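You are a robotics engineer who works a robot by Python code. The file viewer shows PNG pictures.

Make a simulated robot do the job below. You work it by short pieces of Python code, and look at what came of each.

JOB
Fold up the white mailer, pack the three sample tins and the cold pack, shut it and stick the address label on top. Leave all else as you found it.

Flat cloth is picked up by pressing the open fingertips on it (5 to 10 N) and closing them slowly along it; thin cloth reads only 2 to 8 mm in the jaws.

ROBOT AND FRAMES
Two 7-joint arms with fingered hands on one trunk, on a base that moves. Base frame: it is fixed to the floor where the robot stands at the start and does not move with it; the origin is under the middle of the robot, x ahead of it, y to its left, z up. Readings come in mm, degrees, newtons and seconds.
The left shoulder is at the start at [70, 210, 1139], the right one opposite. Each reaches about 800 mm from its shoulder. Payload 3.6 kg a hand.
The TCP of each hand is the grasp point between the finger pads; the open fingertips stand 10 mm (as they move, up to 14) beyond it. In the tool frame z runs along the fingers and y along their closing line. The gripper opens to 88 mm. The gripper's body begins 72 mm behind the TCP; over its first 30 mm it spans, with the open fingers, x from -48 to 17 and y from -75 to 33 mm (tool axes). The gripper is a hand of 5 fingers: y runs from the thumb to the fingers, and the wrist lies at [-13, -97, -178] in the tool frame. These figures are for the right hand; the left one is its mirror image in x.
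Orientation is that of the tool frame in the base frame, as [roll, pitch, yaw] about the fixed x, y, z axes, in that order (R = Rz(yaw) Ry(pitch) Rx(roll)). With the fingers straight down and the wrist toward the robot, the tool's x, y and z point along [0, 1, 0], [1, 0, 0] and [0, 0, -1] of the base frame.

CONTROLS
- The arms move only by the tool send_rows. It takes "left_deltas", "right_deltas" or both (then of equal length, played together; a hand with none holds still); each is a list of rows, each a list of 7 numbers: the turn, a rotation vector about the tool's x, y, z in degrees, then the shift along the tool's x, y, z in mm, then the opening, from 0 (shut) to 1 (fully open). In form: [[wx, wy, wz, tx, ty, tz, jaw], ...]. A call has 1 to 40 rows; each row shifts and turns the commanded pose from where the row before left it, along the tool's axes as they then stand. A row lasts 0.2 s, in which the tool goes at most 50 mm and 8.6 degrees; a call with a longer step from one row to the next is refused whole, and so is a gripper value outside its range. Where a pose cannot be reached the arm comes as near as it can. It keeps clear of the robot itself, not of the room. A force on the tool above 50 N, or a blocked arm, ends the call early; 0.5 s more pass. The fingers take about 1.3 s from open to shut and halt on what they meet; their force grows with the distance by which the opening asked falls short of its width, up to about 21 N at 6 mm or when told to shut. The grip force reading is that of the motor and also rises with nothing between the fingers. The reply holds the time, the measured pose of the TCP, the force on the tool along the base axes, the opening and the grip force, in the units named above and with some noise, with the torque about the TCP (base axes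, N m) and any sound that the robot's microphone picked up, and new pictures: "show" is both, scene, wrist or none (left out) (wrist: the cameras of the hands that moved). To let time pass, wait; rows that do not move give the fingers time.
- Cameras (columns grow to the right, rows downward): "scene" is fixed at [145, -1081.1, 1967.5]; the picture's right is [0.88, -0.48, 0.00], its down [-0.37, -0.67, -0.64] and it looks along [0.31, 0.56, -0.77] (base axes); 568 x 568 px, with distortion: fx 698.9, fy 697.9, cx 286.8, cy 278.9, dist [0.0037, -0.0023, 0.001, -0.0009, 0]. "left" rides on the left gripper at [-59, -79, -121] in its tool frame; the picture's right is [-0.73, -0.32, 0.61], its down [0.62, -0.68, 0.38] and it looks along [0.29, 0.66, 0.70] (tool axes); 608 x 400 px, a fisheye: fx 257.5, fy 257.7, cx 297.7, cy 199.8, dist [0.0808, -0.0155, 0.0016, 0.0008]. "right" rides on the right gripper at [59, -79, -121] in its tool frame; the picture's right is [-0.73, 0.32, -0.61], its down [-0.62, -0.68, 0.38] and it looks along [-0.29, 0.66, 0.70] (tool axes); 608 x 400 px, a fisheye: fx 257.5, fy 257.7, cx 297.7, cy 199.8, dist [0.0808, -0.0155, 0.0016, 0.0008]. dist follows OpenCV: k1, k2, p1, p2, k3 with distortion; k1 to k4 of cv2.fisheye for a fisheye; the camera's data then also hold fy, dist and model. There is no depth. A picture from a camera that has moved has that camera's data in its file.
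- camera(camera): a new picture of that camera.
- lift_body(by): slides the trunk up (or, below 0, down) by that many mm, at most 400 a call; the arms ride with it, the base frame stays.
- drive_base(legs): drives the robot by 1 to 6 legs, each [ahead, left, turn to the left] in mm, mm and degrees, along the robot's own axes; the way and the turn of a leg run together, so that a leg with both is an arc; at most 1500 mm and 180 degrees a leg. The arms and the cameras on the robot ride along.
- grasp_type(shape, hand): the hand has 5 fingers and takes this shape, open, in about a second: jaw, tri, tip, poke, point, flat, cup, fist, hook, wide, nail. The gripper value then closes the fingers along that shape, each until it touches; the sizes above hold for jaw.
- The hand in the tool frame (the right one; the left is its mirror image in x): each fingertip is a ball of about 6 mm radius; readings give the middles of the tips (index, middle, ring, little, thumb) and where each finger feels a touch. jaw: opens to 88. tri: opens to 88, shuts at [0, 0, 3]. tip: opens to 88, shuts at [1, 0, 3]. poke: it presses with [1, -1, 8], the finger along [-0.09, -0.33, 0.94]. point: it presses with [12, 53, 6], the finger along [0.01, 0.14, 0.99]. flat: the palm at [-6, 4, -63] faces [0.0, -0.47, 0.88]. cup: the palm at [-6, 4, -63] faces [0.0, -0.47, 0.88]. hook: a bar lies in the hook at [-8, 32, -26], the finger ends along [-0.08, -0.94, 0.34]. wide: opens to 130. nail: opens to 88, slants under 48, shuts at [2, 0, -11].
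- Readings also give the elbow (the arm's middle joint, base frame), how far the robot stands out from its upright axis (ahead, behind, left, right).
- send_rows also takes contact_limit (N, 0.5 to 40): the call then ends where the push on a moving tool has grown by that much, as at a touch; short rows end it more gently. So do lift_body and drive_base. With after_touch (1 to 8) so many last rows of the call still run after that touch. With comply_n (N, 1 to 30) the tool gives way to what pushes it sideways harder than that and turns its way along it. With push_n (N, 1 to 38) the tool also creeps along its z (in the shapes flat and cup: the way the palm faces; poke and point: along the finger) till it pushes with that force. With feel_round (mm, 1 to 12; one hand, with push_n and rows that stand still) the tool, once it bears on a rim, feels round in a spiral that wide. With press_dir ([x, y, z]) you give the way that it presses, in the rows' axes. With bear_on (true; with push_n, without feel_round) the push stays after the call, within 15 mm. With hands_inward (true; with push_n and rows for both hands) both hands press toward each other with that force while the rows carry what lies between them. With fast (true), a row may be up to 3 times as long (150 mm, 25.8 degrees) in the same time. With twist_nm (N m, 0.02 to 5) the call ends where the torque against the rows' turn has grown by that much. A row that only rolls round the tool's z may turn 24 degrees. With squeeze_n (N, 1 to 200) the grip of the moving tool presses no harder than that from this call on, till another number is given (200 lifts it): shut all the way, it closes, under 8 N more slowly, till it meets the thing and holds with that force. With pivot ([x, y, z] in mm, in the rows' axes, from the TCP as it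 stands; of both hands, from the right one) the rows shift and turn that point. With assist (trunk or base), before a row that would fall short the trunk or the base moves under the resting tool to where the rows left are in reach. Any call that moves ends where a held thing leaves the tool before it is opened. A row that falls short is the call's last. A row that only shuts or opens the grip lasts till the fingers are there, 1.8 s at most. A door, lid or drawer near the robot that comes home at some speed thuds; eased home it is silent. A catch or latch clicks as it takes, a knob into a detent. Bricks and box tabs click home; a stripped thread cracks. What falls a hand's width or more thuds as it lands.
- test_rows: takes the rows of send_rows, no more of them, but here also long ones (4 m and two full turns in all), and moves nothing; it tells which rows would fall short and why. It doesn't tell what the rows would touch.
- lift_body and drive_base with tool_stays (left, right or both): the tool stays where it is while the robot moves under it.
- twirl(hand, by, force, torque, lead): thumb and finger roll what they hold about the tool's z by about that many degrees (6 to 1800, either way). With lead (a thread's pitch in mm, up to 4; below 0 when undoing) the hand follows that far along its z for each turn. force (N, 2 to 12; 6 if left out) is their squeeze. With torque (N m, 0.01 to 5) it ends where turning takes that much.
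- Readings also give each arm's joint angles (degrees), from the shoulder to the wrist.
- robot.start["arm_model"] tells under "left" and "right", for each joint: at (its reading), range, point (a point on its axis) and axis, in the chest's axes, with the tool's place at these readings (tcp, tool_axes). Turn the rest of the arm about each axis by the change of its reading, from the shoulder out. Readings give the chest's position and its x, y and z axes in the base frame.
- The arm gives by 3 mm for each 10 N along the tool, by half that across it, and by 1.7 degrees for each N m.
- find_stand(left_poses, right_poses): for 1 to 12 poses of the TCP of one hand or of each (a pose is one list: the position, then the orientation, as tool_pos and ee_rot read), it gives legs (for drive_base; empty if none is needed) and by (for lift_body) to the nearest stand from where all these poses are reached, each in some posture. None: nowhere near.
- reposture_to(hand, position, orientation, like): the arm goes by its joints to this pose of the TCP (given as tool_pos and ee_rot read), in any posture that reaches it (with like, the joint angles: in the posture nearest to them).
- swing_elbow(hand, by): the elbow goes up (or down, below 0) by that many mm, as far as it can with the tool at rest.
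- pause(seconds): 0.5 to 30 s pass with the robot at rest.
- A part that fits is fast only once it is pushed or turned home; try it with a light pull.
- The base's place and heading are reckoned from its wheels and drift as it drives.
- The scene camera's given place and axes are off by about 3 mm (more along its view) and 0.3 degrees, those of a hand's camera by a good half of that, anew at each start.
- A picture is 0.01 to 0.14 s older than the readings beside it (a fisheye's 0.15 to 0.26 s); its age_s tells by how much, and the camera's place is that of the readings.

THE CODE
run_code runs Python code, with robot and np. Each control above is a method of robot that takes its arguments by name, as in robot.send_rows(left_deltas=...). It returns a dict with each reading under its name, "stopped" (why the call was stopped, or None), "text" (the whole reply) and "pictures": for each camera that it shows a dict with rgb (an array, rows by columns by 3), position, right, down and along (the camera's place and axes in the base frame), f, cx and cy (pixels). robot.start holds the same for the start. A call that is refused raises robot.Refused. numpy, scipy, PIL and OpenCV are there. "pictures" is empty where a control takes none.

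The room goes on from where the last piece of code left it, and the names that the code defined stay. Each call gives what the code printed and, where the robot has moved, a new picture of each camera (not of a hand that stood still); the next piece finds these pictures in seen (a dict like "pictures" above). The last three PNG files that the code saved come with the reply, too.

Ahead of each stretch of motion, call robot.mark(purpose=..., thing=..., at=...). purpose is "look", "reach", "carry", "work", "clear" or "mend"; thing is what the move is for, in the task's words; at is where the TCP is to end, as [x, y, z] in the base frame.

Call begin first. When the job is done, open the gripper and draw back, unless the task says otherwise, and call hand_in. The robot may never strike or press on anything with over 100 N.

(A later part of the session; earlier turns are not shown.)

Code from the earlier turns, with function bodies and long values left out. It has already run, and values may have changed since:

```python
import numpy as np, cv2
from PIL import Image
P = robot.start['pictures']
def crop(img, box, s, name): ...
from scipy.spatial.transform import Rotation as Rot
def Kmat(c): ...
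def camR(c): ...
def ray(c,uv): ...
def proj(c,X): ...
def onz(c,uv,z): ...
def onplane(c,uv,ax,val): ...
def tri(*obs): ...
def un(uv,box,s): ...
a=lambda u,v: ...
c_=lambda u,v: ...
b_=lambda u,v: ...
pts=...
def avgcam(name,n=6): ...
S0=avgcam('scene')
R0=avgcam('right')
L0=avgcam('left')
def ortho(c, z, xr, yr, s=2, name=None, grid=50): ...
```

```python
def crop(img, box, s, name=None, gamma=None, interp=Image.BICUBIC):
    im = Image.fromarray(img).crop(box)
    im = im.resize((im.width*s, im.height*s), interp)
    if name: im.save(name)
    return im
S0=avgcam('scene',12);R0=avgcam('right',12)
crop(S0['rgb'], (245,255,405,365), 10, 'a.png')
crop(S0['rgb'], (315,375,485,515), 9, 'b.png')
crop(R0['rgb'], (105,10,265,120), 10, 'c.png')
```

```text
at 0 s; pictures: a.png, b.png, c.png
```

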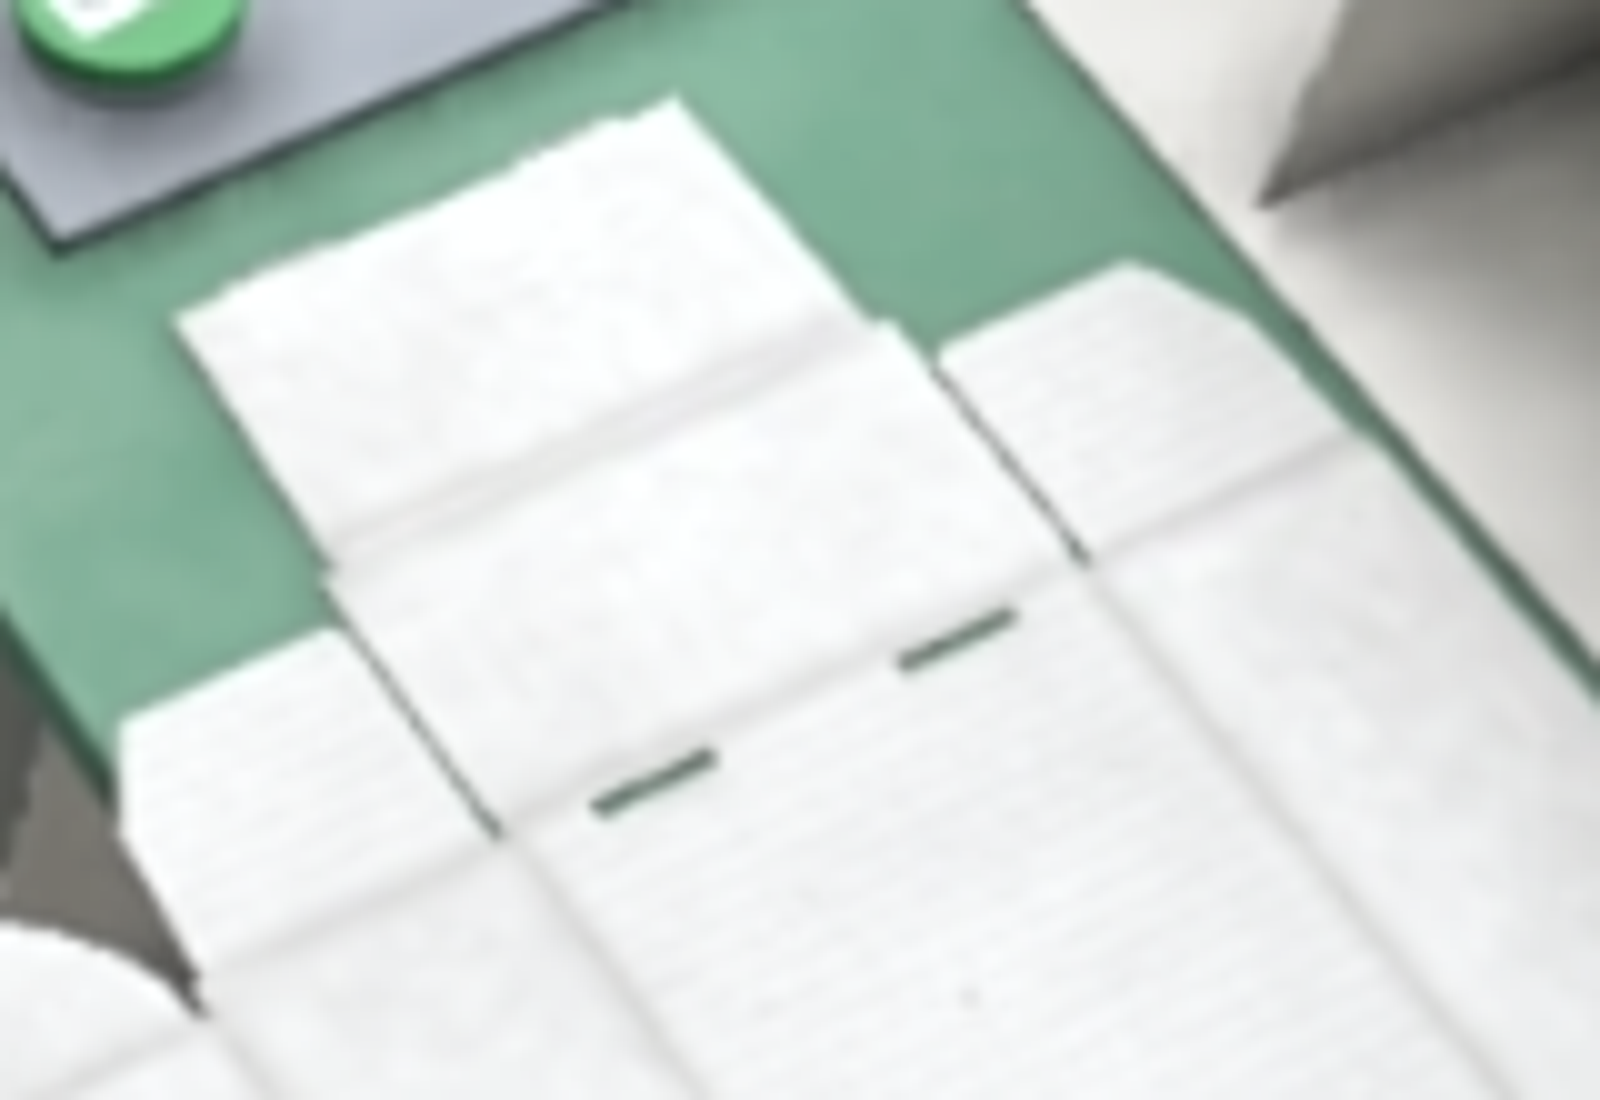

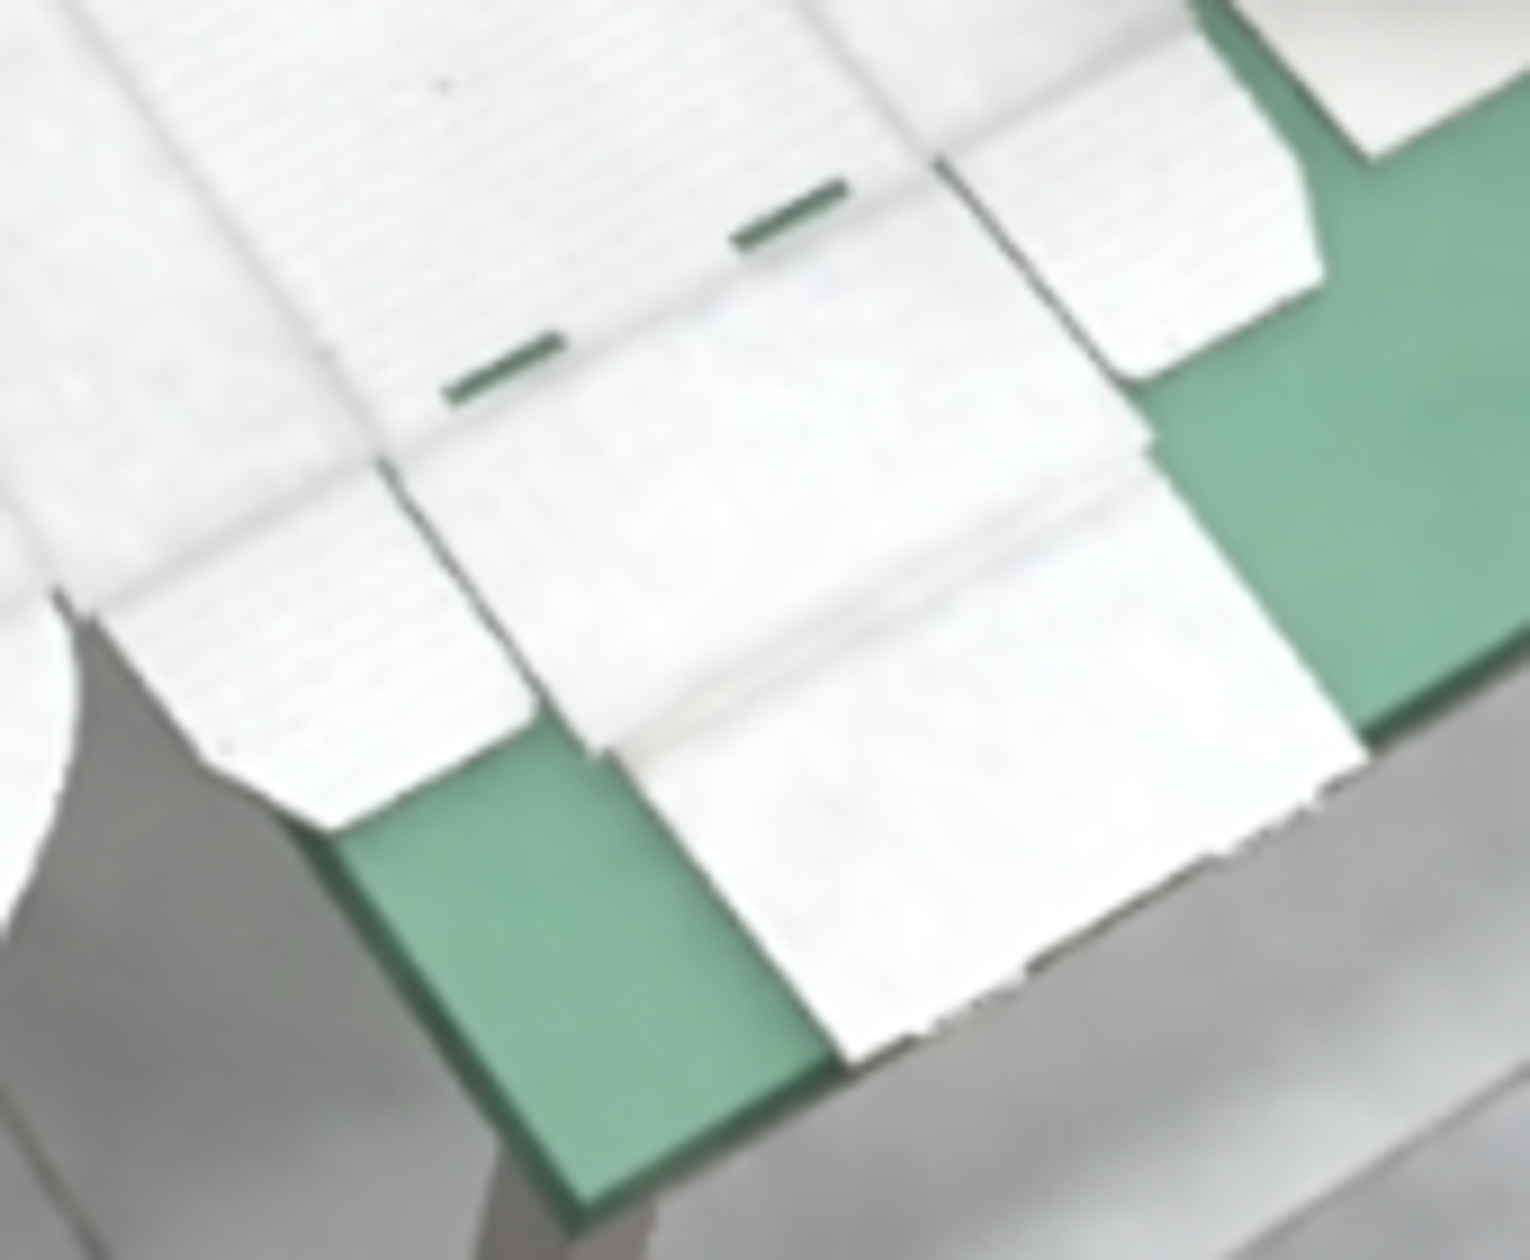

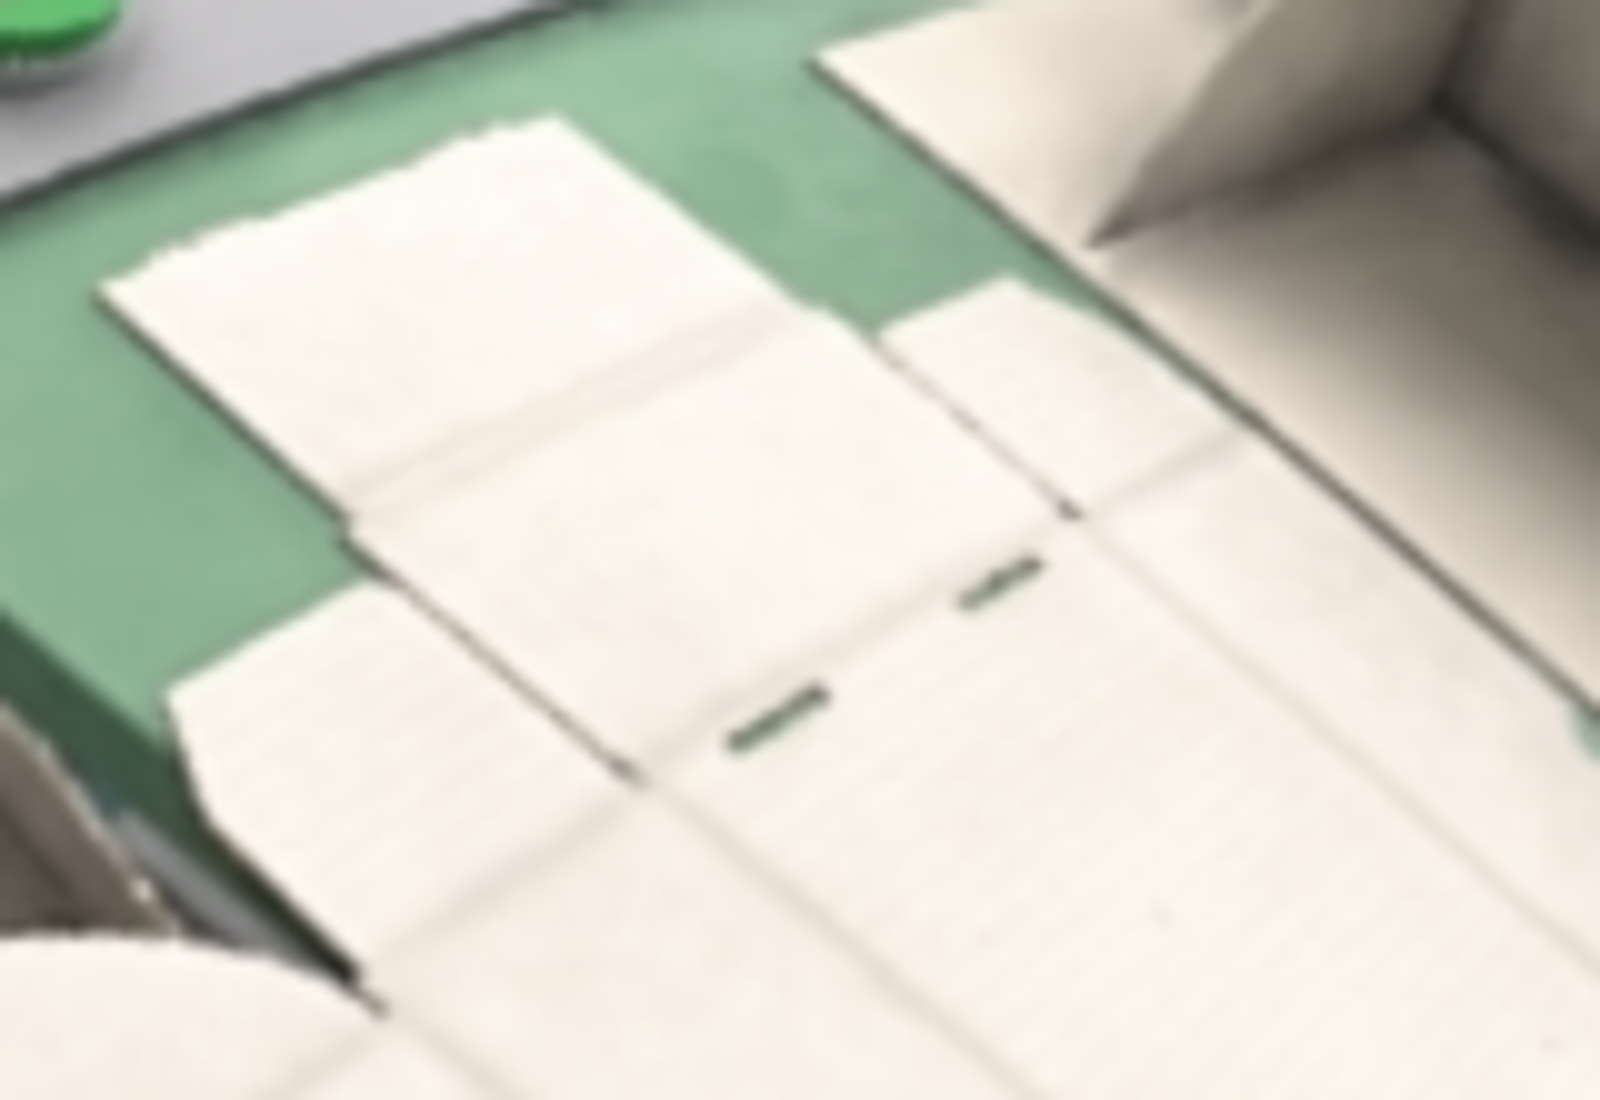

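```python
from scipy.optimize import least_squares
from scipy.ndimage import map_coordinates, gaussian_filter
def T_(R=np.eye(3),p=(0,0,0)):
    M=np.eye(4);M[:3,:3]=R;M[:3,3]=p;return M
def hinge(p,axis,deg):
    R=Rot.from_rotvec(np.array(axis,float)*np.radians(deg)).as_matrix();p=np.array(p,float);return T_(R,p-R@p)
DIM=dict(W=113.5,D=68.5,Hf=70.,Hb=72.,We=112.,Le=64.,e0=2.5,e1=69.,ec=53.,ecl=24.,So=75.,Ds=70.,Sp=6.5,Si=70.,Di0=66.,Di1=63.,Ll=133.,Wl=104.5,Ld=64.,Lt=68.,Wt=100.,sb=109.,sa0=22.,sa1=50.)
ANG0=dict(F=0,B=0,lid=0,tuck=0,**{k+s:0 for s in 'LR' for k in ['eF','eB','o','s','i','d']})
def panels(pose,A,d=None):
    d=d or DIM
    x,y,z,yaw=pose[:4]; rp=pose[4:6] if len(pose)>4 else (0,0)
    T0=T_(Rot.from_euler('xyz',[rp[0],rp[1],yaw],degrees=True).as_matrix(),(x,y,z))
    W,D=d['W'],d['D'];out={}
    out['base']=(T0,[(-D,-W),(D,-W),(D,W),(-D,W)])
    TF=T0@hinge((D,0,0),(0,-1,0),A['F']);TB=T0@hinge((-D,0,0),(0,1,0),A['B'])
    We=d['We']
    out['F']=(TF,[(D,-We),(D+d['Hf'],-We),(D+d['Hf'],We),(D,We)])
    xb=-D-d['Hb']; out['B']=(TB,[(-D,-We),(xb,-We),(xb,We),(-D,We)])
    TL=TB@hinge((xb,0,0),(0,1,0),A['lid']);Wl=d['Wl'];xl=xb-d['Ll']
    out['lid']=(TL,[(xb,-Wl),(xl,-Wl),(xl,Wl),(xb,Wl)])
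    TT=TL@hinge((xl,0,0),(0,1,0),A['tuck']);Wt=d['Wt'];xt=xl-d['Lt']
    out['tuck']=(TT,[(xl,-Wt),(xt+20,-Wt),(xt+6,-Wt+6),(xt,-Wt+20),(xt,Wt-20),(xt+6,Wt-6),(xt+20,Wt),(xl,Wt)])
    for s,g in (('L',1),('R',-1)):
        for nm,Tw,h in (('eF',TF,1),('eB',TB,-1)):
            out[nm+s]=(Tw@hinge((0,g*We,0),(g,0,0),A[nm+s]),[(h*(D+d['e0']),g*We),(h*(D+d['e0']),g*(We+d['Le'])),(h*(D+d['ec']),g*(We+d['Le'])),(h*(D+d['e1']),g*(We+d['Le']-d['ecl'])),(h*(D+d['e1']),g*We)])
        To=T0@hinge((0,g*W,0),(g,0,0),A['o'+s]);y1=W+d['So'];Ds=d['Ds']
        out['o'+s]=(To,[(-Ds,g*W),(-Ds,g*y1),(Ds,g*y1),(Ds,g*W)])
        Ts=To@hinge((0,g*y1,0),(g,0,0),A['s'+s]);y2=y1+d['Sp']
        out['s'+s]=(Ts,[(-d['Di0'],g*y1),(-d['Di0'],g*y2),(d['Di0'],g*y2),(d['Di0'],g*y1)])
        Ti=Ts@hinge((0,g*y2,0),(g,0,0),A['i'+s]);y3=y2+d['Si']
        out['i'+s]=(Ti,[(-d['Di0'],g*y2),(-d['Di1'],g*y3),(d['Di1'],g*y3),(d['Di0'],g*y2)])
        Td=TL@hinge((0,g*Wl,0),(g,0,0),A['d'+s]);Ld=d['Ld']
        out['d'+s]=(Td,[(xb-2,g*Wl),(xb-5,g*(Wl+16)),(xb-17,g*(Wl+34)),(xb-36,g*(Wl+50)),(xb-58,g*(Wl+Ld)),(xb-104,g*(Wl+Ld)),(xl+7,g*Wl)])
    return out
def world(pn,k,pts=None):
    T,pl=pn[k]; pl=np.array(pl if pts is None else pts,float).reshape(-1,2)
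    return (T@np.c_[pl,np.zeros(len(pl)),np.ones(len(pl))].T).T[:,:3]
def adj(c,q):
    c2=dict(c);R=Rot.from_rotvec(np.radians(q[3:6])).as_matrix()
    c2['position']=np.array(c['position'])+q[:3]
    for k in ('right','down','along'): c2[k]=R@np.array(c[k])
    return c2
def overlay(c,pn,box,s,name,extra=None):
    im=np.array(crop(c['rgb'],box,s))
    f=lambda X:((proj(c,X)-box[:2]+0.5)*s-0.5)
    for k in pn:
        Xs=world(pn,k);Xs=np.vstack([Xs,Xs[:1]])
        for p,q in zip(Xs[:-1],Xs[1:]):
            cv2.polylines(im,[np.round(f(np.linspace(p,q,10))*8).astype(np.int32)],False,(255,0,0),1,cv2.LINE_AA,3)
    if extra is not None:
        for u in f(extra): cv2.circle(im,(int(u[0]),int(u[1])),4,(0,0,255),1)
    Image.fromarray(im).save(name)
EDG=[('iL',0,1,.1,.9),('iL',1,2,.44,.56),('iL',2,3,.1,.9),('iR',0,1,.1,.8),('iR',2,3,.1,.8),('iR',1,2,.44,.56),('F',1,2,.05,.4),('F',1,2,.6,.95)]
for e in ('eFL','eFR','eBL','eBR'): EDG+=[(e,1,2,.15,.85),(e,2,3,.25,.75),(e,3,4,.15,.8)]
for e in ('dL','dR'): EDG+=[(e,4,5,.15,.85),(e,5,6,.1,.9)]
EDG+=[('tuck',0,1,.15,.8),('tuck',6,7,.2,.85),('tuck',3,4,.05,.95)]
dn=['W','D','Hf','Hb','Le','ec','e1','ecl','Si','Di0','Di1','Ll','Ld','Lt','Wt','sb'];an=['F','B','lid','oL','oR','iL','iR','eFL','eFR','eBL','eBR','dL','dR','tuck']
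def unpack(v):
    d=dict(DIM);d.update({k:DIM[k]+x for k,x in zip(dn,v[4:4+len(dn)])});i=4+len(dn)
    A=dict(ANG0);A.update(dict(zip(an,v[i:i+len(an)])));i+=len(an)
    return v[:4],d,A,v[i:i+6],v[i+6:i+12],v[i+12:i+14]
def samples(pn):
    o=[]
    for k,i,j,t0,t1 in EDG:
        Xs=world(pn,k);cen=Xs.mean(0)
        for t in np.linspace(t0,t1,6):
            p=Xs[i]+t*(Xs[j]-Xs[i]);o.append((p,p+(Xs[j]-Xs[i])*0.02,cen))
    return np.array(o)
def slots(pn,d): return world(pn,'base',[(h*36,g*d['sb']) for g in(1,-1) for h in (-1,1)])
def centroid(c,uv,r=9):
    im=c['rgb'][...,0].astype(float);u,v=int(round(uv[0])),int(round(uv[1]))
    w=im[v-r:v+r+1,u-r:u+r+1];w=np.clip(np.median(w)-w-25,0,None);yy,xx=np.mgrid[v-r:v+r+1,u-r:u+r+1]
    w=w*((xx-uv[0])**2+(yy-uv[1])**2<(r-1.5)**2)
    return np.array([(w*xx).sum(),(w*yy).sum()])/w.sum()
slS=np.array([centroid(S0,a(*pts[k][0])) for k in list(pts)[:4]]);slR=np.array([centroid(R0,c_(*pts[k][1]),8) for k in list(pts)[:4]])
v=np.zeros(4+len(dn)+len(an)+14);v[:4]=[628,-482,803,1.2]
def resid(v,obs):
    pose,d,A,qs,qr,dil=unpack(v);pn=panels(pose,A,d);sm=samples(pn);r=[]
    for ci,(c,sl) in enumerate(((adj(S0,qs),slS),(adj(R0,qr),slR))):
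        r+=list(((proj(c,slots(pn,d))-sl)/0.12).ravel())
        if obs:
            idx,uv,n=obs[ci]; r+=list((((proj(c,sm[idx,0])-uv)*n).sum(1)+dil[ci])/0.3)
    r+=list(v[4:4+len(dn)]/4)+list(v[4+len(dn):4+len(dn)+len(an)]/5)+list(qs[:3]/3)+list(qs[3:]/0.25)+list(qr[:3]/2)+list(qr[3:]/0.2)+list(dil/0.5)
    return np.array(r)
obs=None
for it in range(4):
    so=least_squares(resid,v,args=(obs,),loss='soft_l1');v=so.x
    pose,d,A,qs,qr,dil=unpack(v);pn=panels(pose,A,d);sm=samples(pn);obs=[]
    for c in (adj(S0,qs),adj(R0,qr)):
        im=c['rgb'][...,0].astype(float);p=proj(c,sm[:,0]);t=proj(c,sm[:,1])-p;n=np.c_[t[:,1],-t[:,0]];n/=np.linalg.norm(n,axis=1)[:,None]
        n*=np.sign(((p-proj(c,sm[:,2]))*n).sum(1))[:,None];ss=np.arange(-3,3.01,0.1);idx=[];uv=[]
        for i in range(len(p)):
            pr=map_coordinates(im,[p[i,1]+ss*n[i,1],p[i,0]+ss*n[i,0]],order=3);g=-np.gradient(pr);j=g.argmax()
            if g[j]>3.5 and 2<j<len(ss)-3 and pr[:j].max()>200: idx.append(i);uv.append(p[i]+ss[j]*n[i])
        obs.append((np.array(idx),np.array(uv),n[idx]))
np.set_printoptions(precision=2)
print(pose,{k:round(x,1) for k,x in d.items()},{k:round(A[k],1) for k in an},qs,qr,dil,so.cost,[len(o[0]) for o in obs])
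for k in ('F','iL','iR','eFL','eFR','eBL','eBR','tuck'): print(k,world(pn,k)[:,2]-pose[2])
overlay(adj(S0,qs),pn,(180,250,480,510),5,'a.png');overlay(adj(R0,qr),pn,(40,10,340,310),5,'b.png')
```

```text
[ 624.69 -481.04  805.32    1.08] {'W': np.float64(113.3), 'D': np.float64(69.7), 'Hf': np.float64(71.0), 'Hb': np.float64(72.3), 'We': 112.0, 'Le': np.float64(63.9), 'e0': 2.5, 'e1': np.float64(68.0), 'ec': np.float64(53.9), 'ecl': np.float64(27.1), 'So': 75.0, 'Ds': 70.0, 'Sp': 6.5, 'Si': np.float64(69.8), 'Di0': np.float64(65.6), 'Di1': np.float64(62.7), 'Ll': np.float64(133.4), 'Wl': 104.5, 'Ld': np.float64(62.8), 'Lt': np.float64(66.1), 'Wt': np.float64(99.5), 'sb': np.float64(108.7), 'sa0': 22.0, 'sa1': 50.0} {'F': np.float64(-0.2), 'B': np.float64(-0.2), 'lid': np.float64(0.2), 'oL': np.float64(0.2), 'oR': np.float64(-0.2), 'iL': np.float64(-0.2), 'iR': np.float64(0.1), 'eFL': np.float64(-0.1), 'eFR': np.float64(-0.5), 'eBL': np.float64(0.8), 'eBR': np.float64(0.5), 'dL': np.float64(0.7), 'dR': np.float64(0.8), 'tuck': np.float64(0.6)} [ 3.57  4.45 -6.41  0.17  0.07 -0.11] [-1.19 -1.33  1.51 -0.16  0.17 -0.01] [0.09 0.01] 45.55689426784265 [152, 147]
F [ 0.   -0.22 -0.22  0.  ]
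iL [0.23 0.15 0.15 0.23]
iR [-0.28 -0.38 -0.38 -0.28]
eFL [-0.01 -0.15 -0.31 -0.29 -0.21]
eFR [-0.01 -0.51 -0.67 -0.5  -0.21]
eBL [-0.01  0.89  0.68  0.24 -0.27]
eBR [-0.01  0.55  0.34  0.05 -0.27]
tuck [-0.36  0.08  0.21  0.27  0.27  0.21  0.08 -0.36]
at 0 s; pictures: a.png, b.png
```

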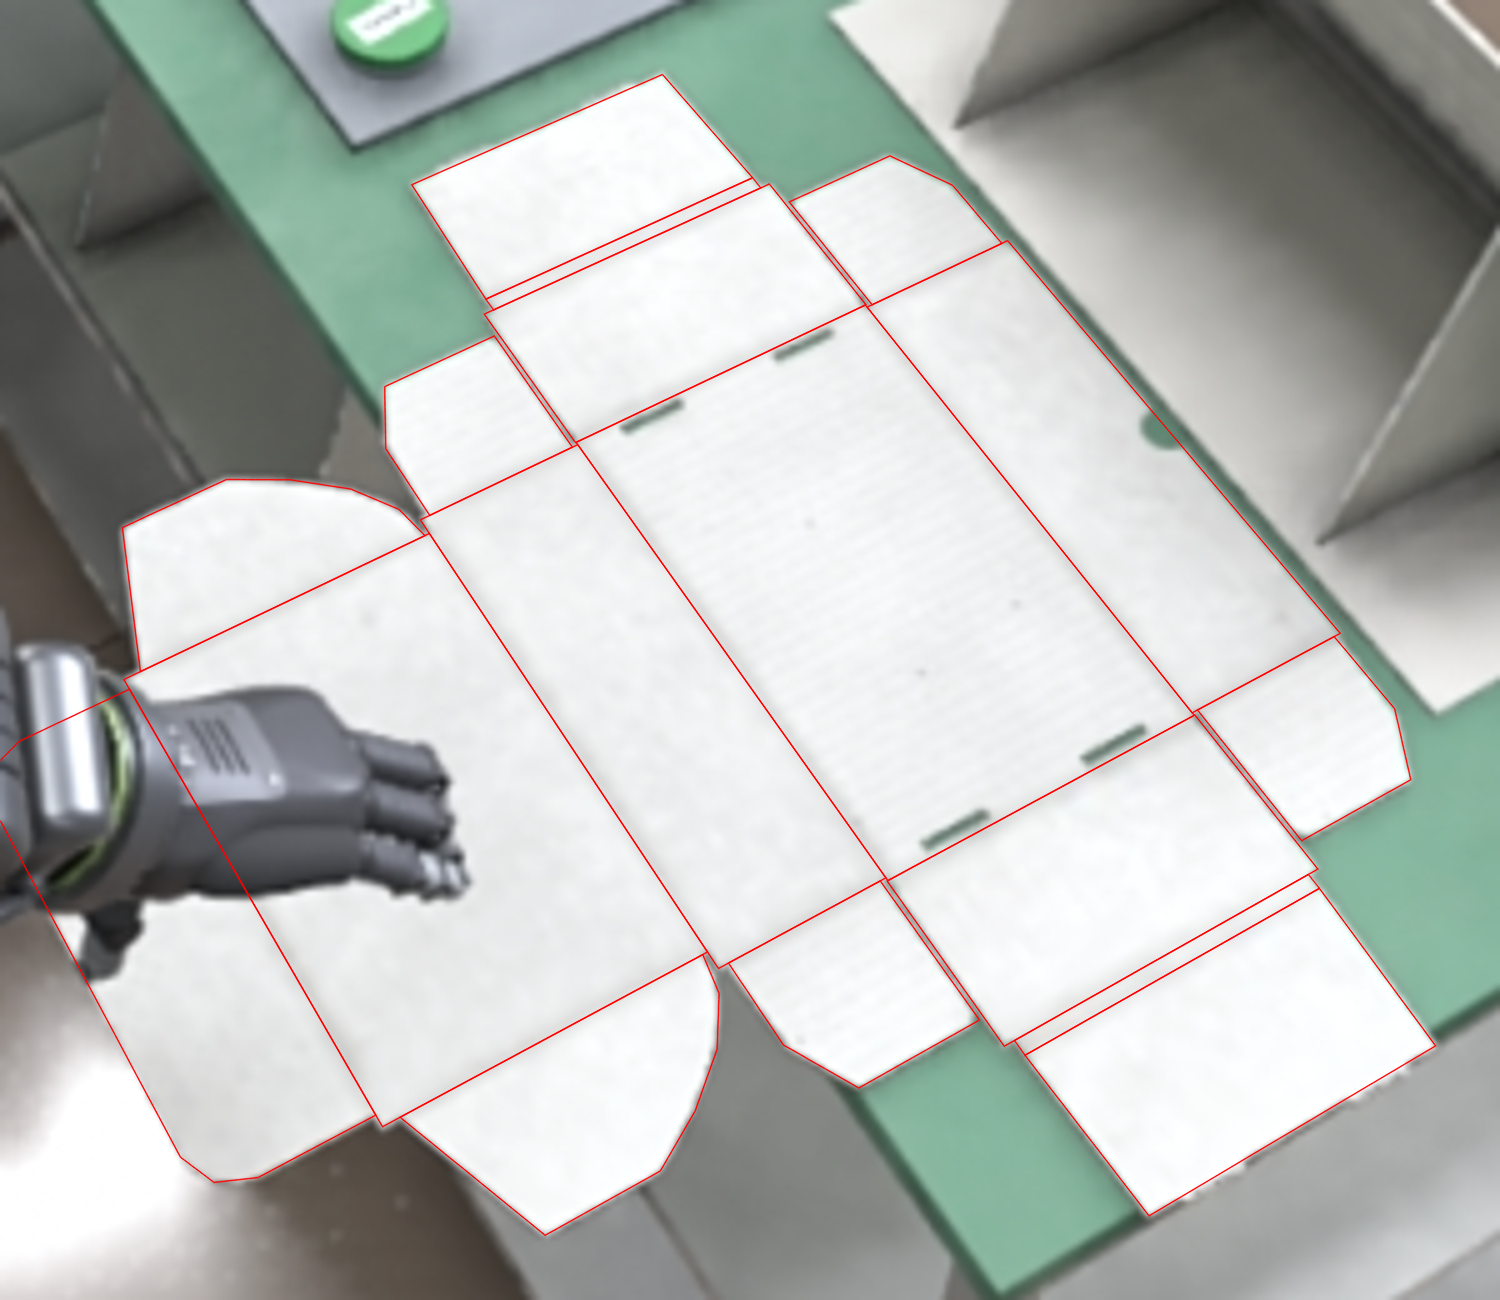

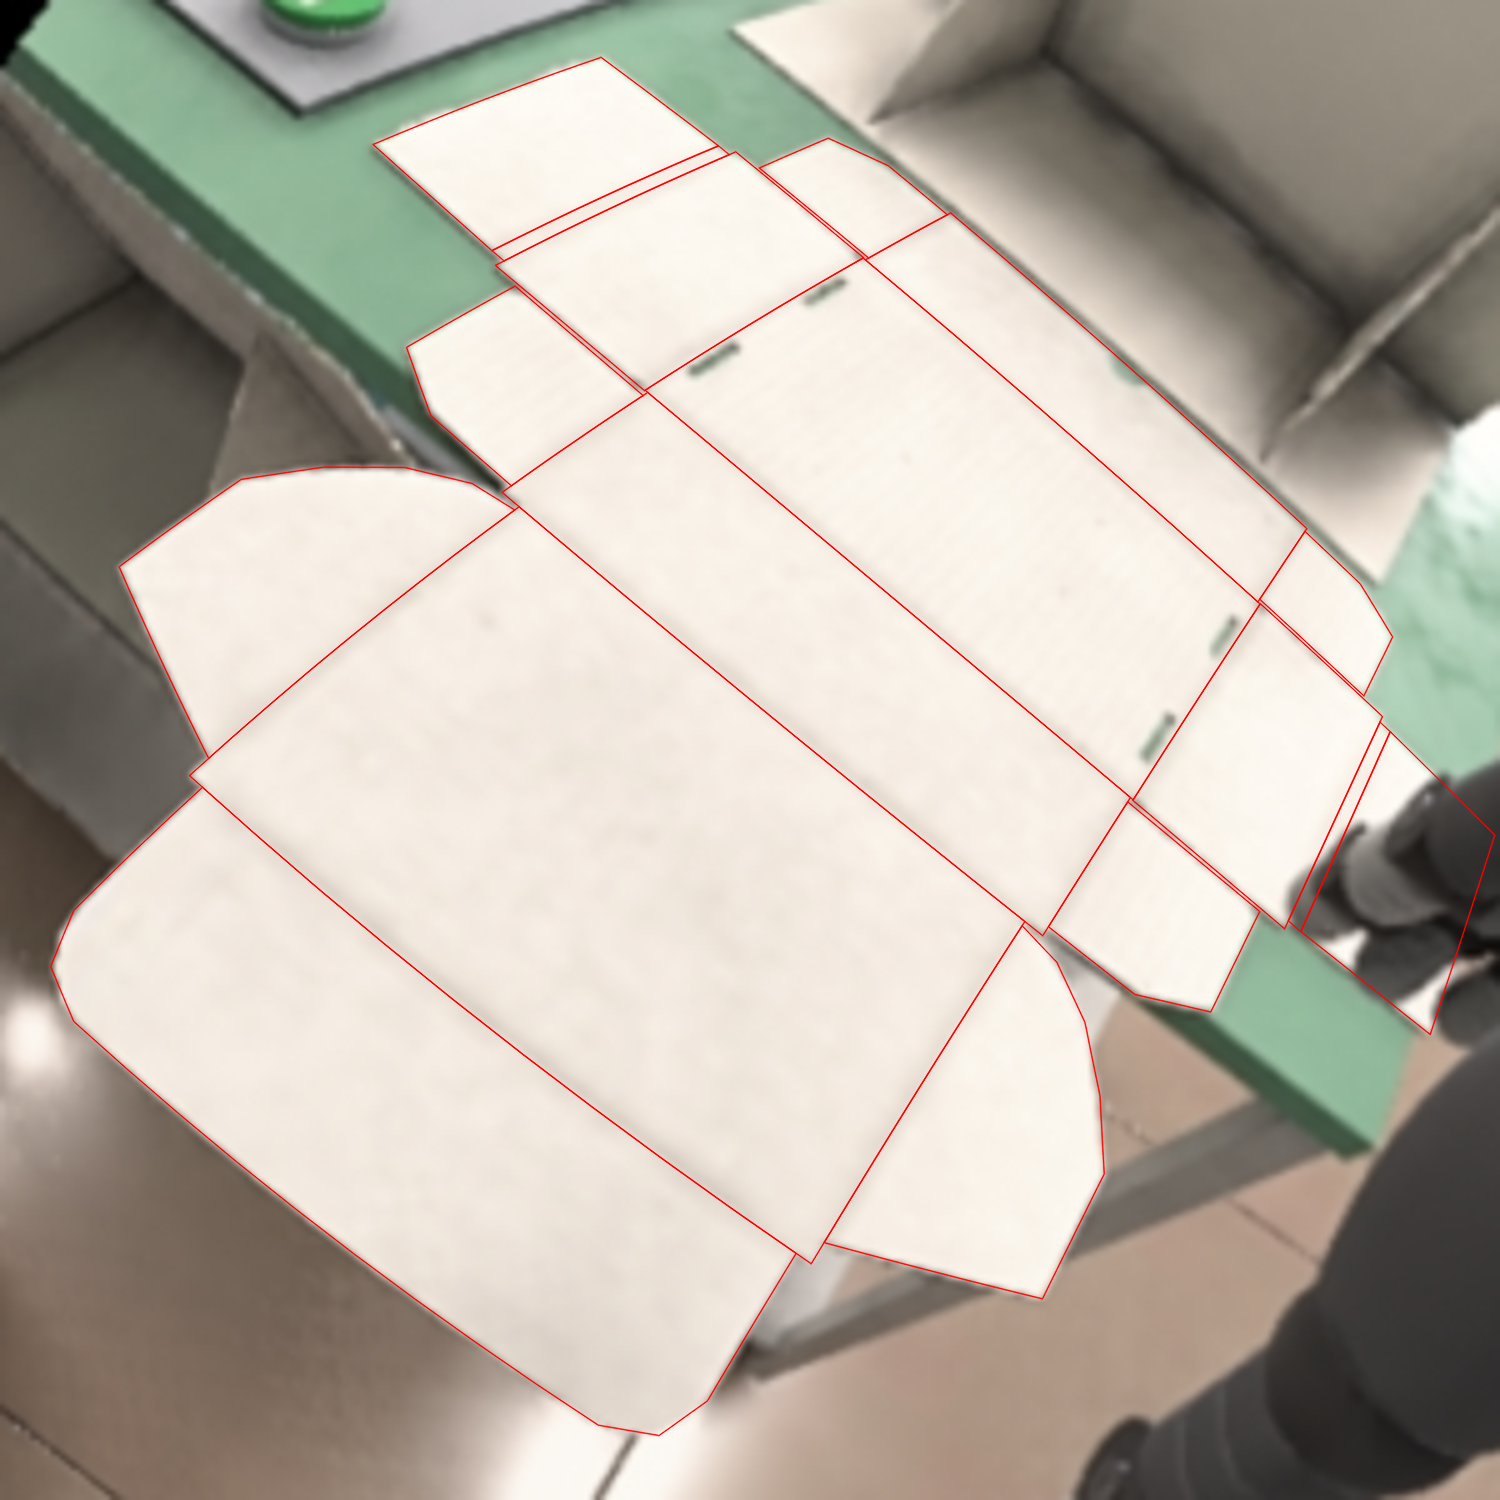

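```python
DIM.update({k:float(x) for k,x in d.items()}); QS=qs.copy(); QR=qr.copy(); BOX0=pose.copy()
Sa=adj(S0,QS)
np.set_printoptions(precision=1)
z0=803.8
for nm,uv in dict(corner=un((585,1198),(315,375),9),rightedge=un((1525,628),(315,375),9),rightedge2=un((1372,722),(315,375),9),nearedge=un((345,850),(315,375),9),nearedge2=un((5,612),(245,255),10),farright=a(1548,655),rackL=a(664,92),rackR=a(1150,648),rackRback=a(1445,478),divR=a(1055,515),divL=a(764,182)).items(): print(nm,onz(Sa,uv,z0))
print('rack top R', onplane(Sa,a(1352,275),1,-632), 'div top',onplane(Sa,a(1240,205),1,-549))
for uv in [(148,480),(120,410),(95,365),(100,545),(35,470),(30,420)]: print(uv,onz(Sa,uv,200),onz(Sa,uv,300))
AM=robot.start['arm_model']
def fk(h,q):
    m=AM[h];T=np.eye(4);pts=[]
    for i in range(7):
        pts.append((T@np.r_[m['point'][i],1])[:3]); T=T@hinge(m['point'][i],np.array(m['axis'][i])/np.linalg.norm(m['axis'][i]),q[i]-m['at'][i])
    return T@T_(Rot.from_matrix(np.array(m['tool_axes']).T).as_matrix(),m['tcp']),np.array(pts)
for h in ('left','right'):
    T,p=fk(h,AM[h]['at']);print(h,T[:3,3],np.linalg.norm(p[3]-p[1]),np.linalg.norm(p[5]-p[3]),T[:3,:3].T@(p[5]-T[:3,3]),T[:3,:3].T@(p[6]-T[:3,3]))
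crop(S0['rgb'], (0,330,300,568), 5, 'a.png')
crop(S0['rgb'], (0,0,150,90), 9, 'b.png')
crop(R0['rgb'], (220,120,520,400), 5, 'c.png')
```

```text
corner [ 508.  -743.8  803.8]
rightedge [ 737.8 -737.1  803.8]
rightedge2 [ 698.3 -738.4  803.8]
nearedge [ 505.7 -663.   803.8]
nearedge2 [ 490.9 -269.4  803.8]
farright [ 942.8 -729.7  803.8]
rackL [ 766.6 -220.2  803.8]
rackR [ 779.8 -635.5  803.8]
rackRback [ 969.6 -628.9  803.8]
divR [ 786.2 -552.8  803.8]
divL [ 779.1 -302.5  803.8]
rack top R [ 824.7 -632.  1058.3] div top [ 850.1 -549.  1001.6]
(148, 480) [ 200.7 -210.9  200. ] [ 197.7 -260.1  300. ]
(120, 410) [208.4  23.8 200. ] [205.  -38.6 300. ]
(95, 365) [195.8 203.9 200. ] [193.2 131.2 300. ]
(100, 545) [  33.3 -312.8  200. ] [  39.8 -356.2  300. ]
(35, 470) [-53.1 -38.2 200. ] [-41.7 -97.2 300. ]
(30, 420) [-23.9 116.3 200. ] [-14.1  48.5 300. ]
left [ 471.2  427.8 -128.8] 308.16153231706255 292.7189778610195 [  12.6  -96.9 -177.8] [  12.6  -63.8 -133.9]
right [ 314.2 -595.8 -120.4] 308.1510343970956 292.65903368937717 [ -12.6  -96.9 -177.8] [ -12.6  -63.8 -133.9]
at 0 s; pictures: a.png, b.png, c.png
```

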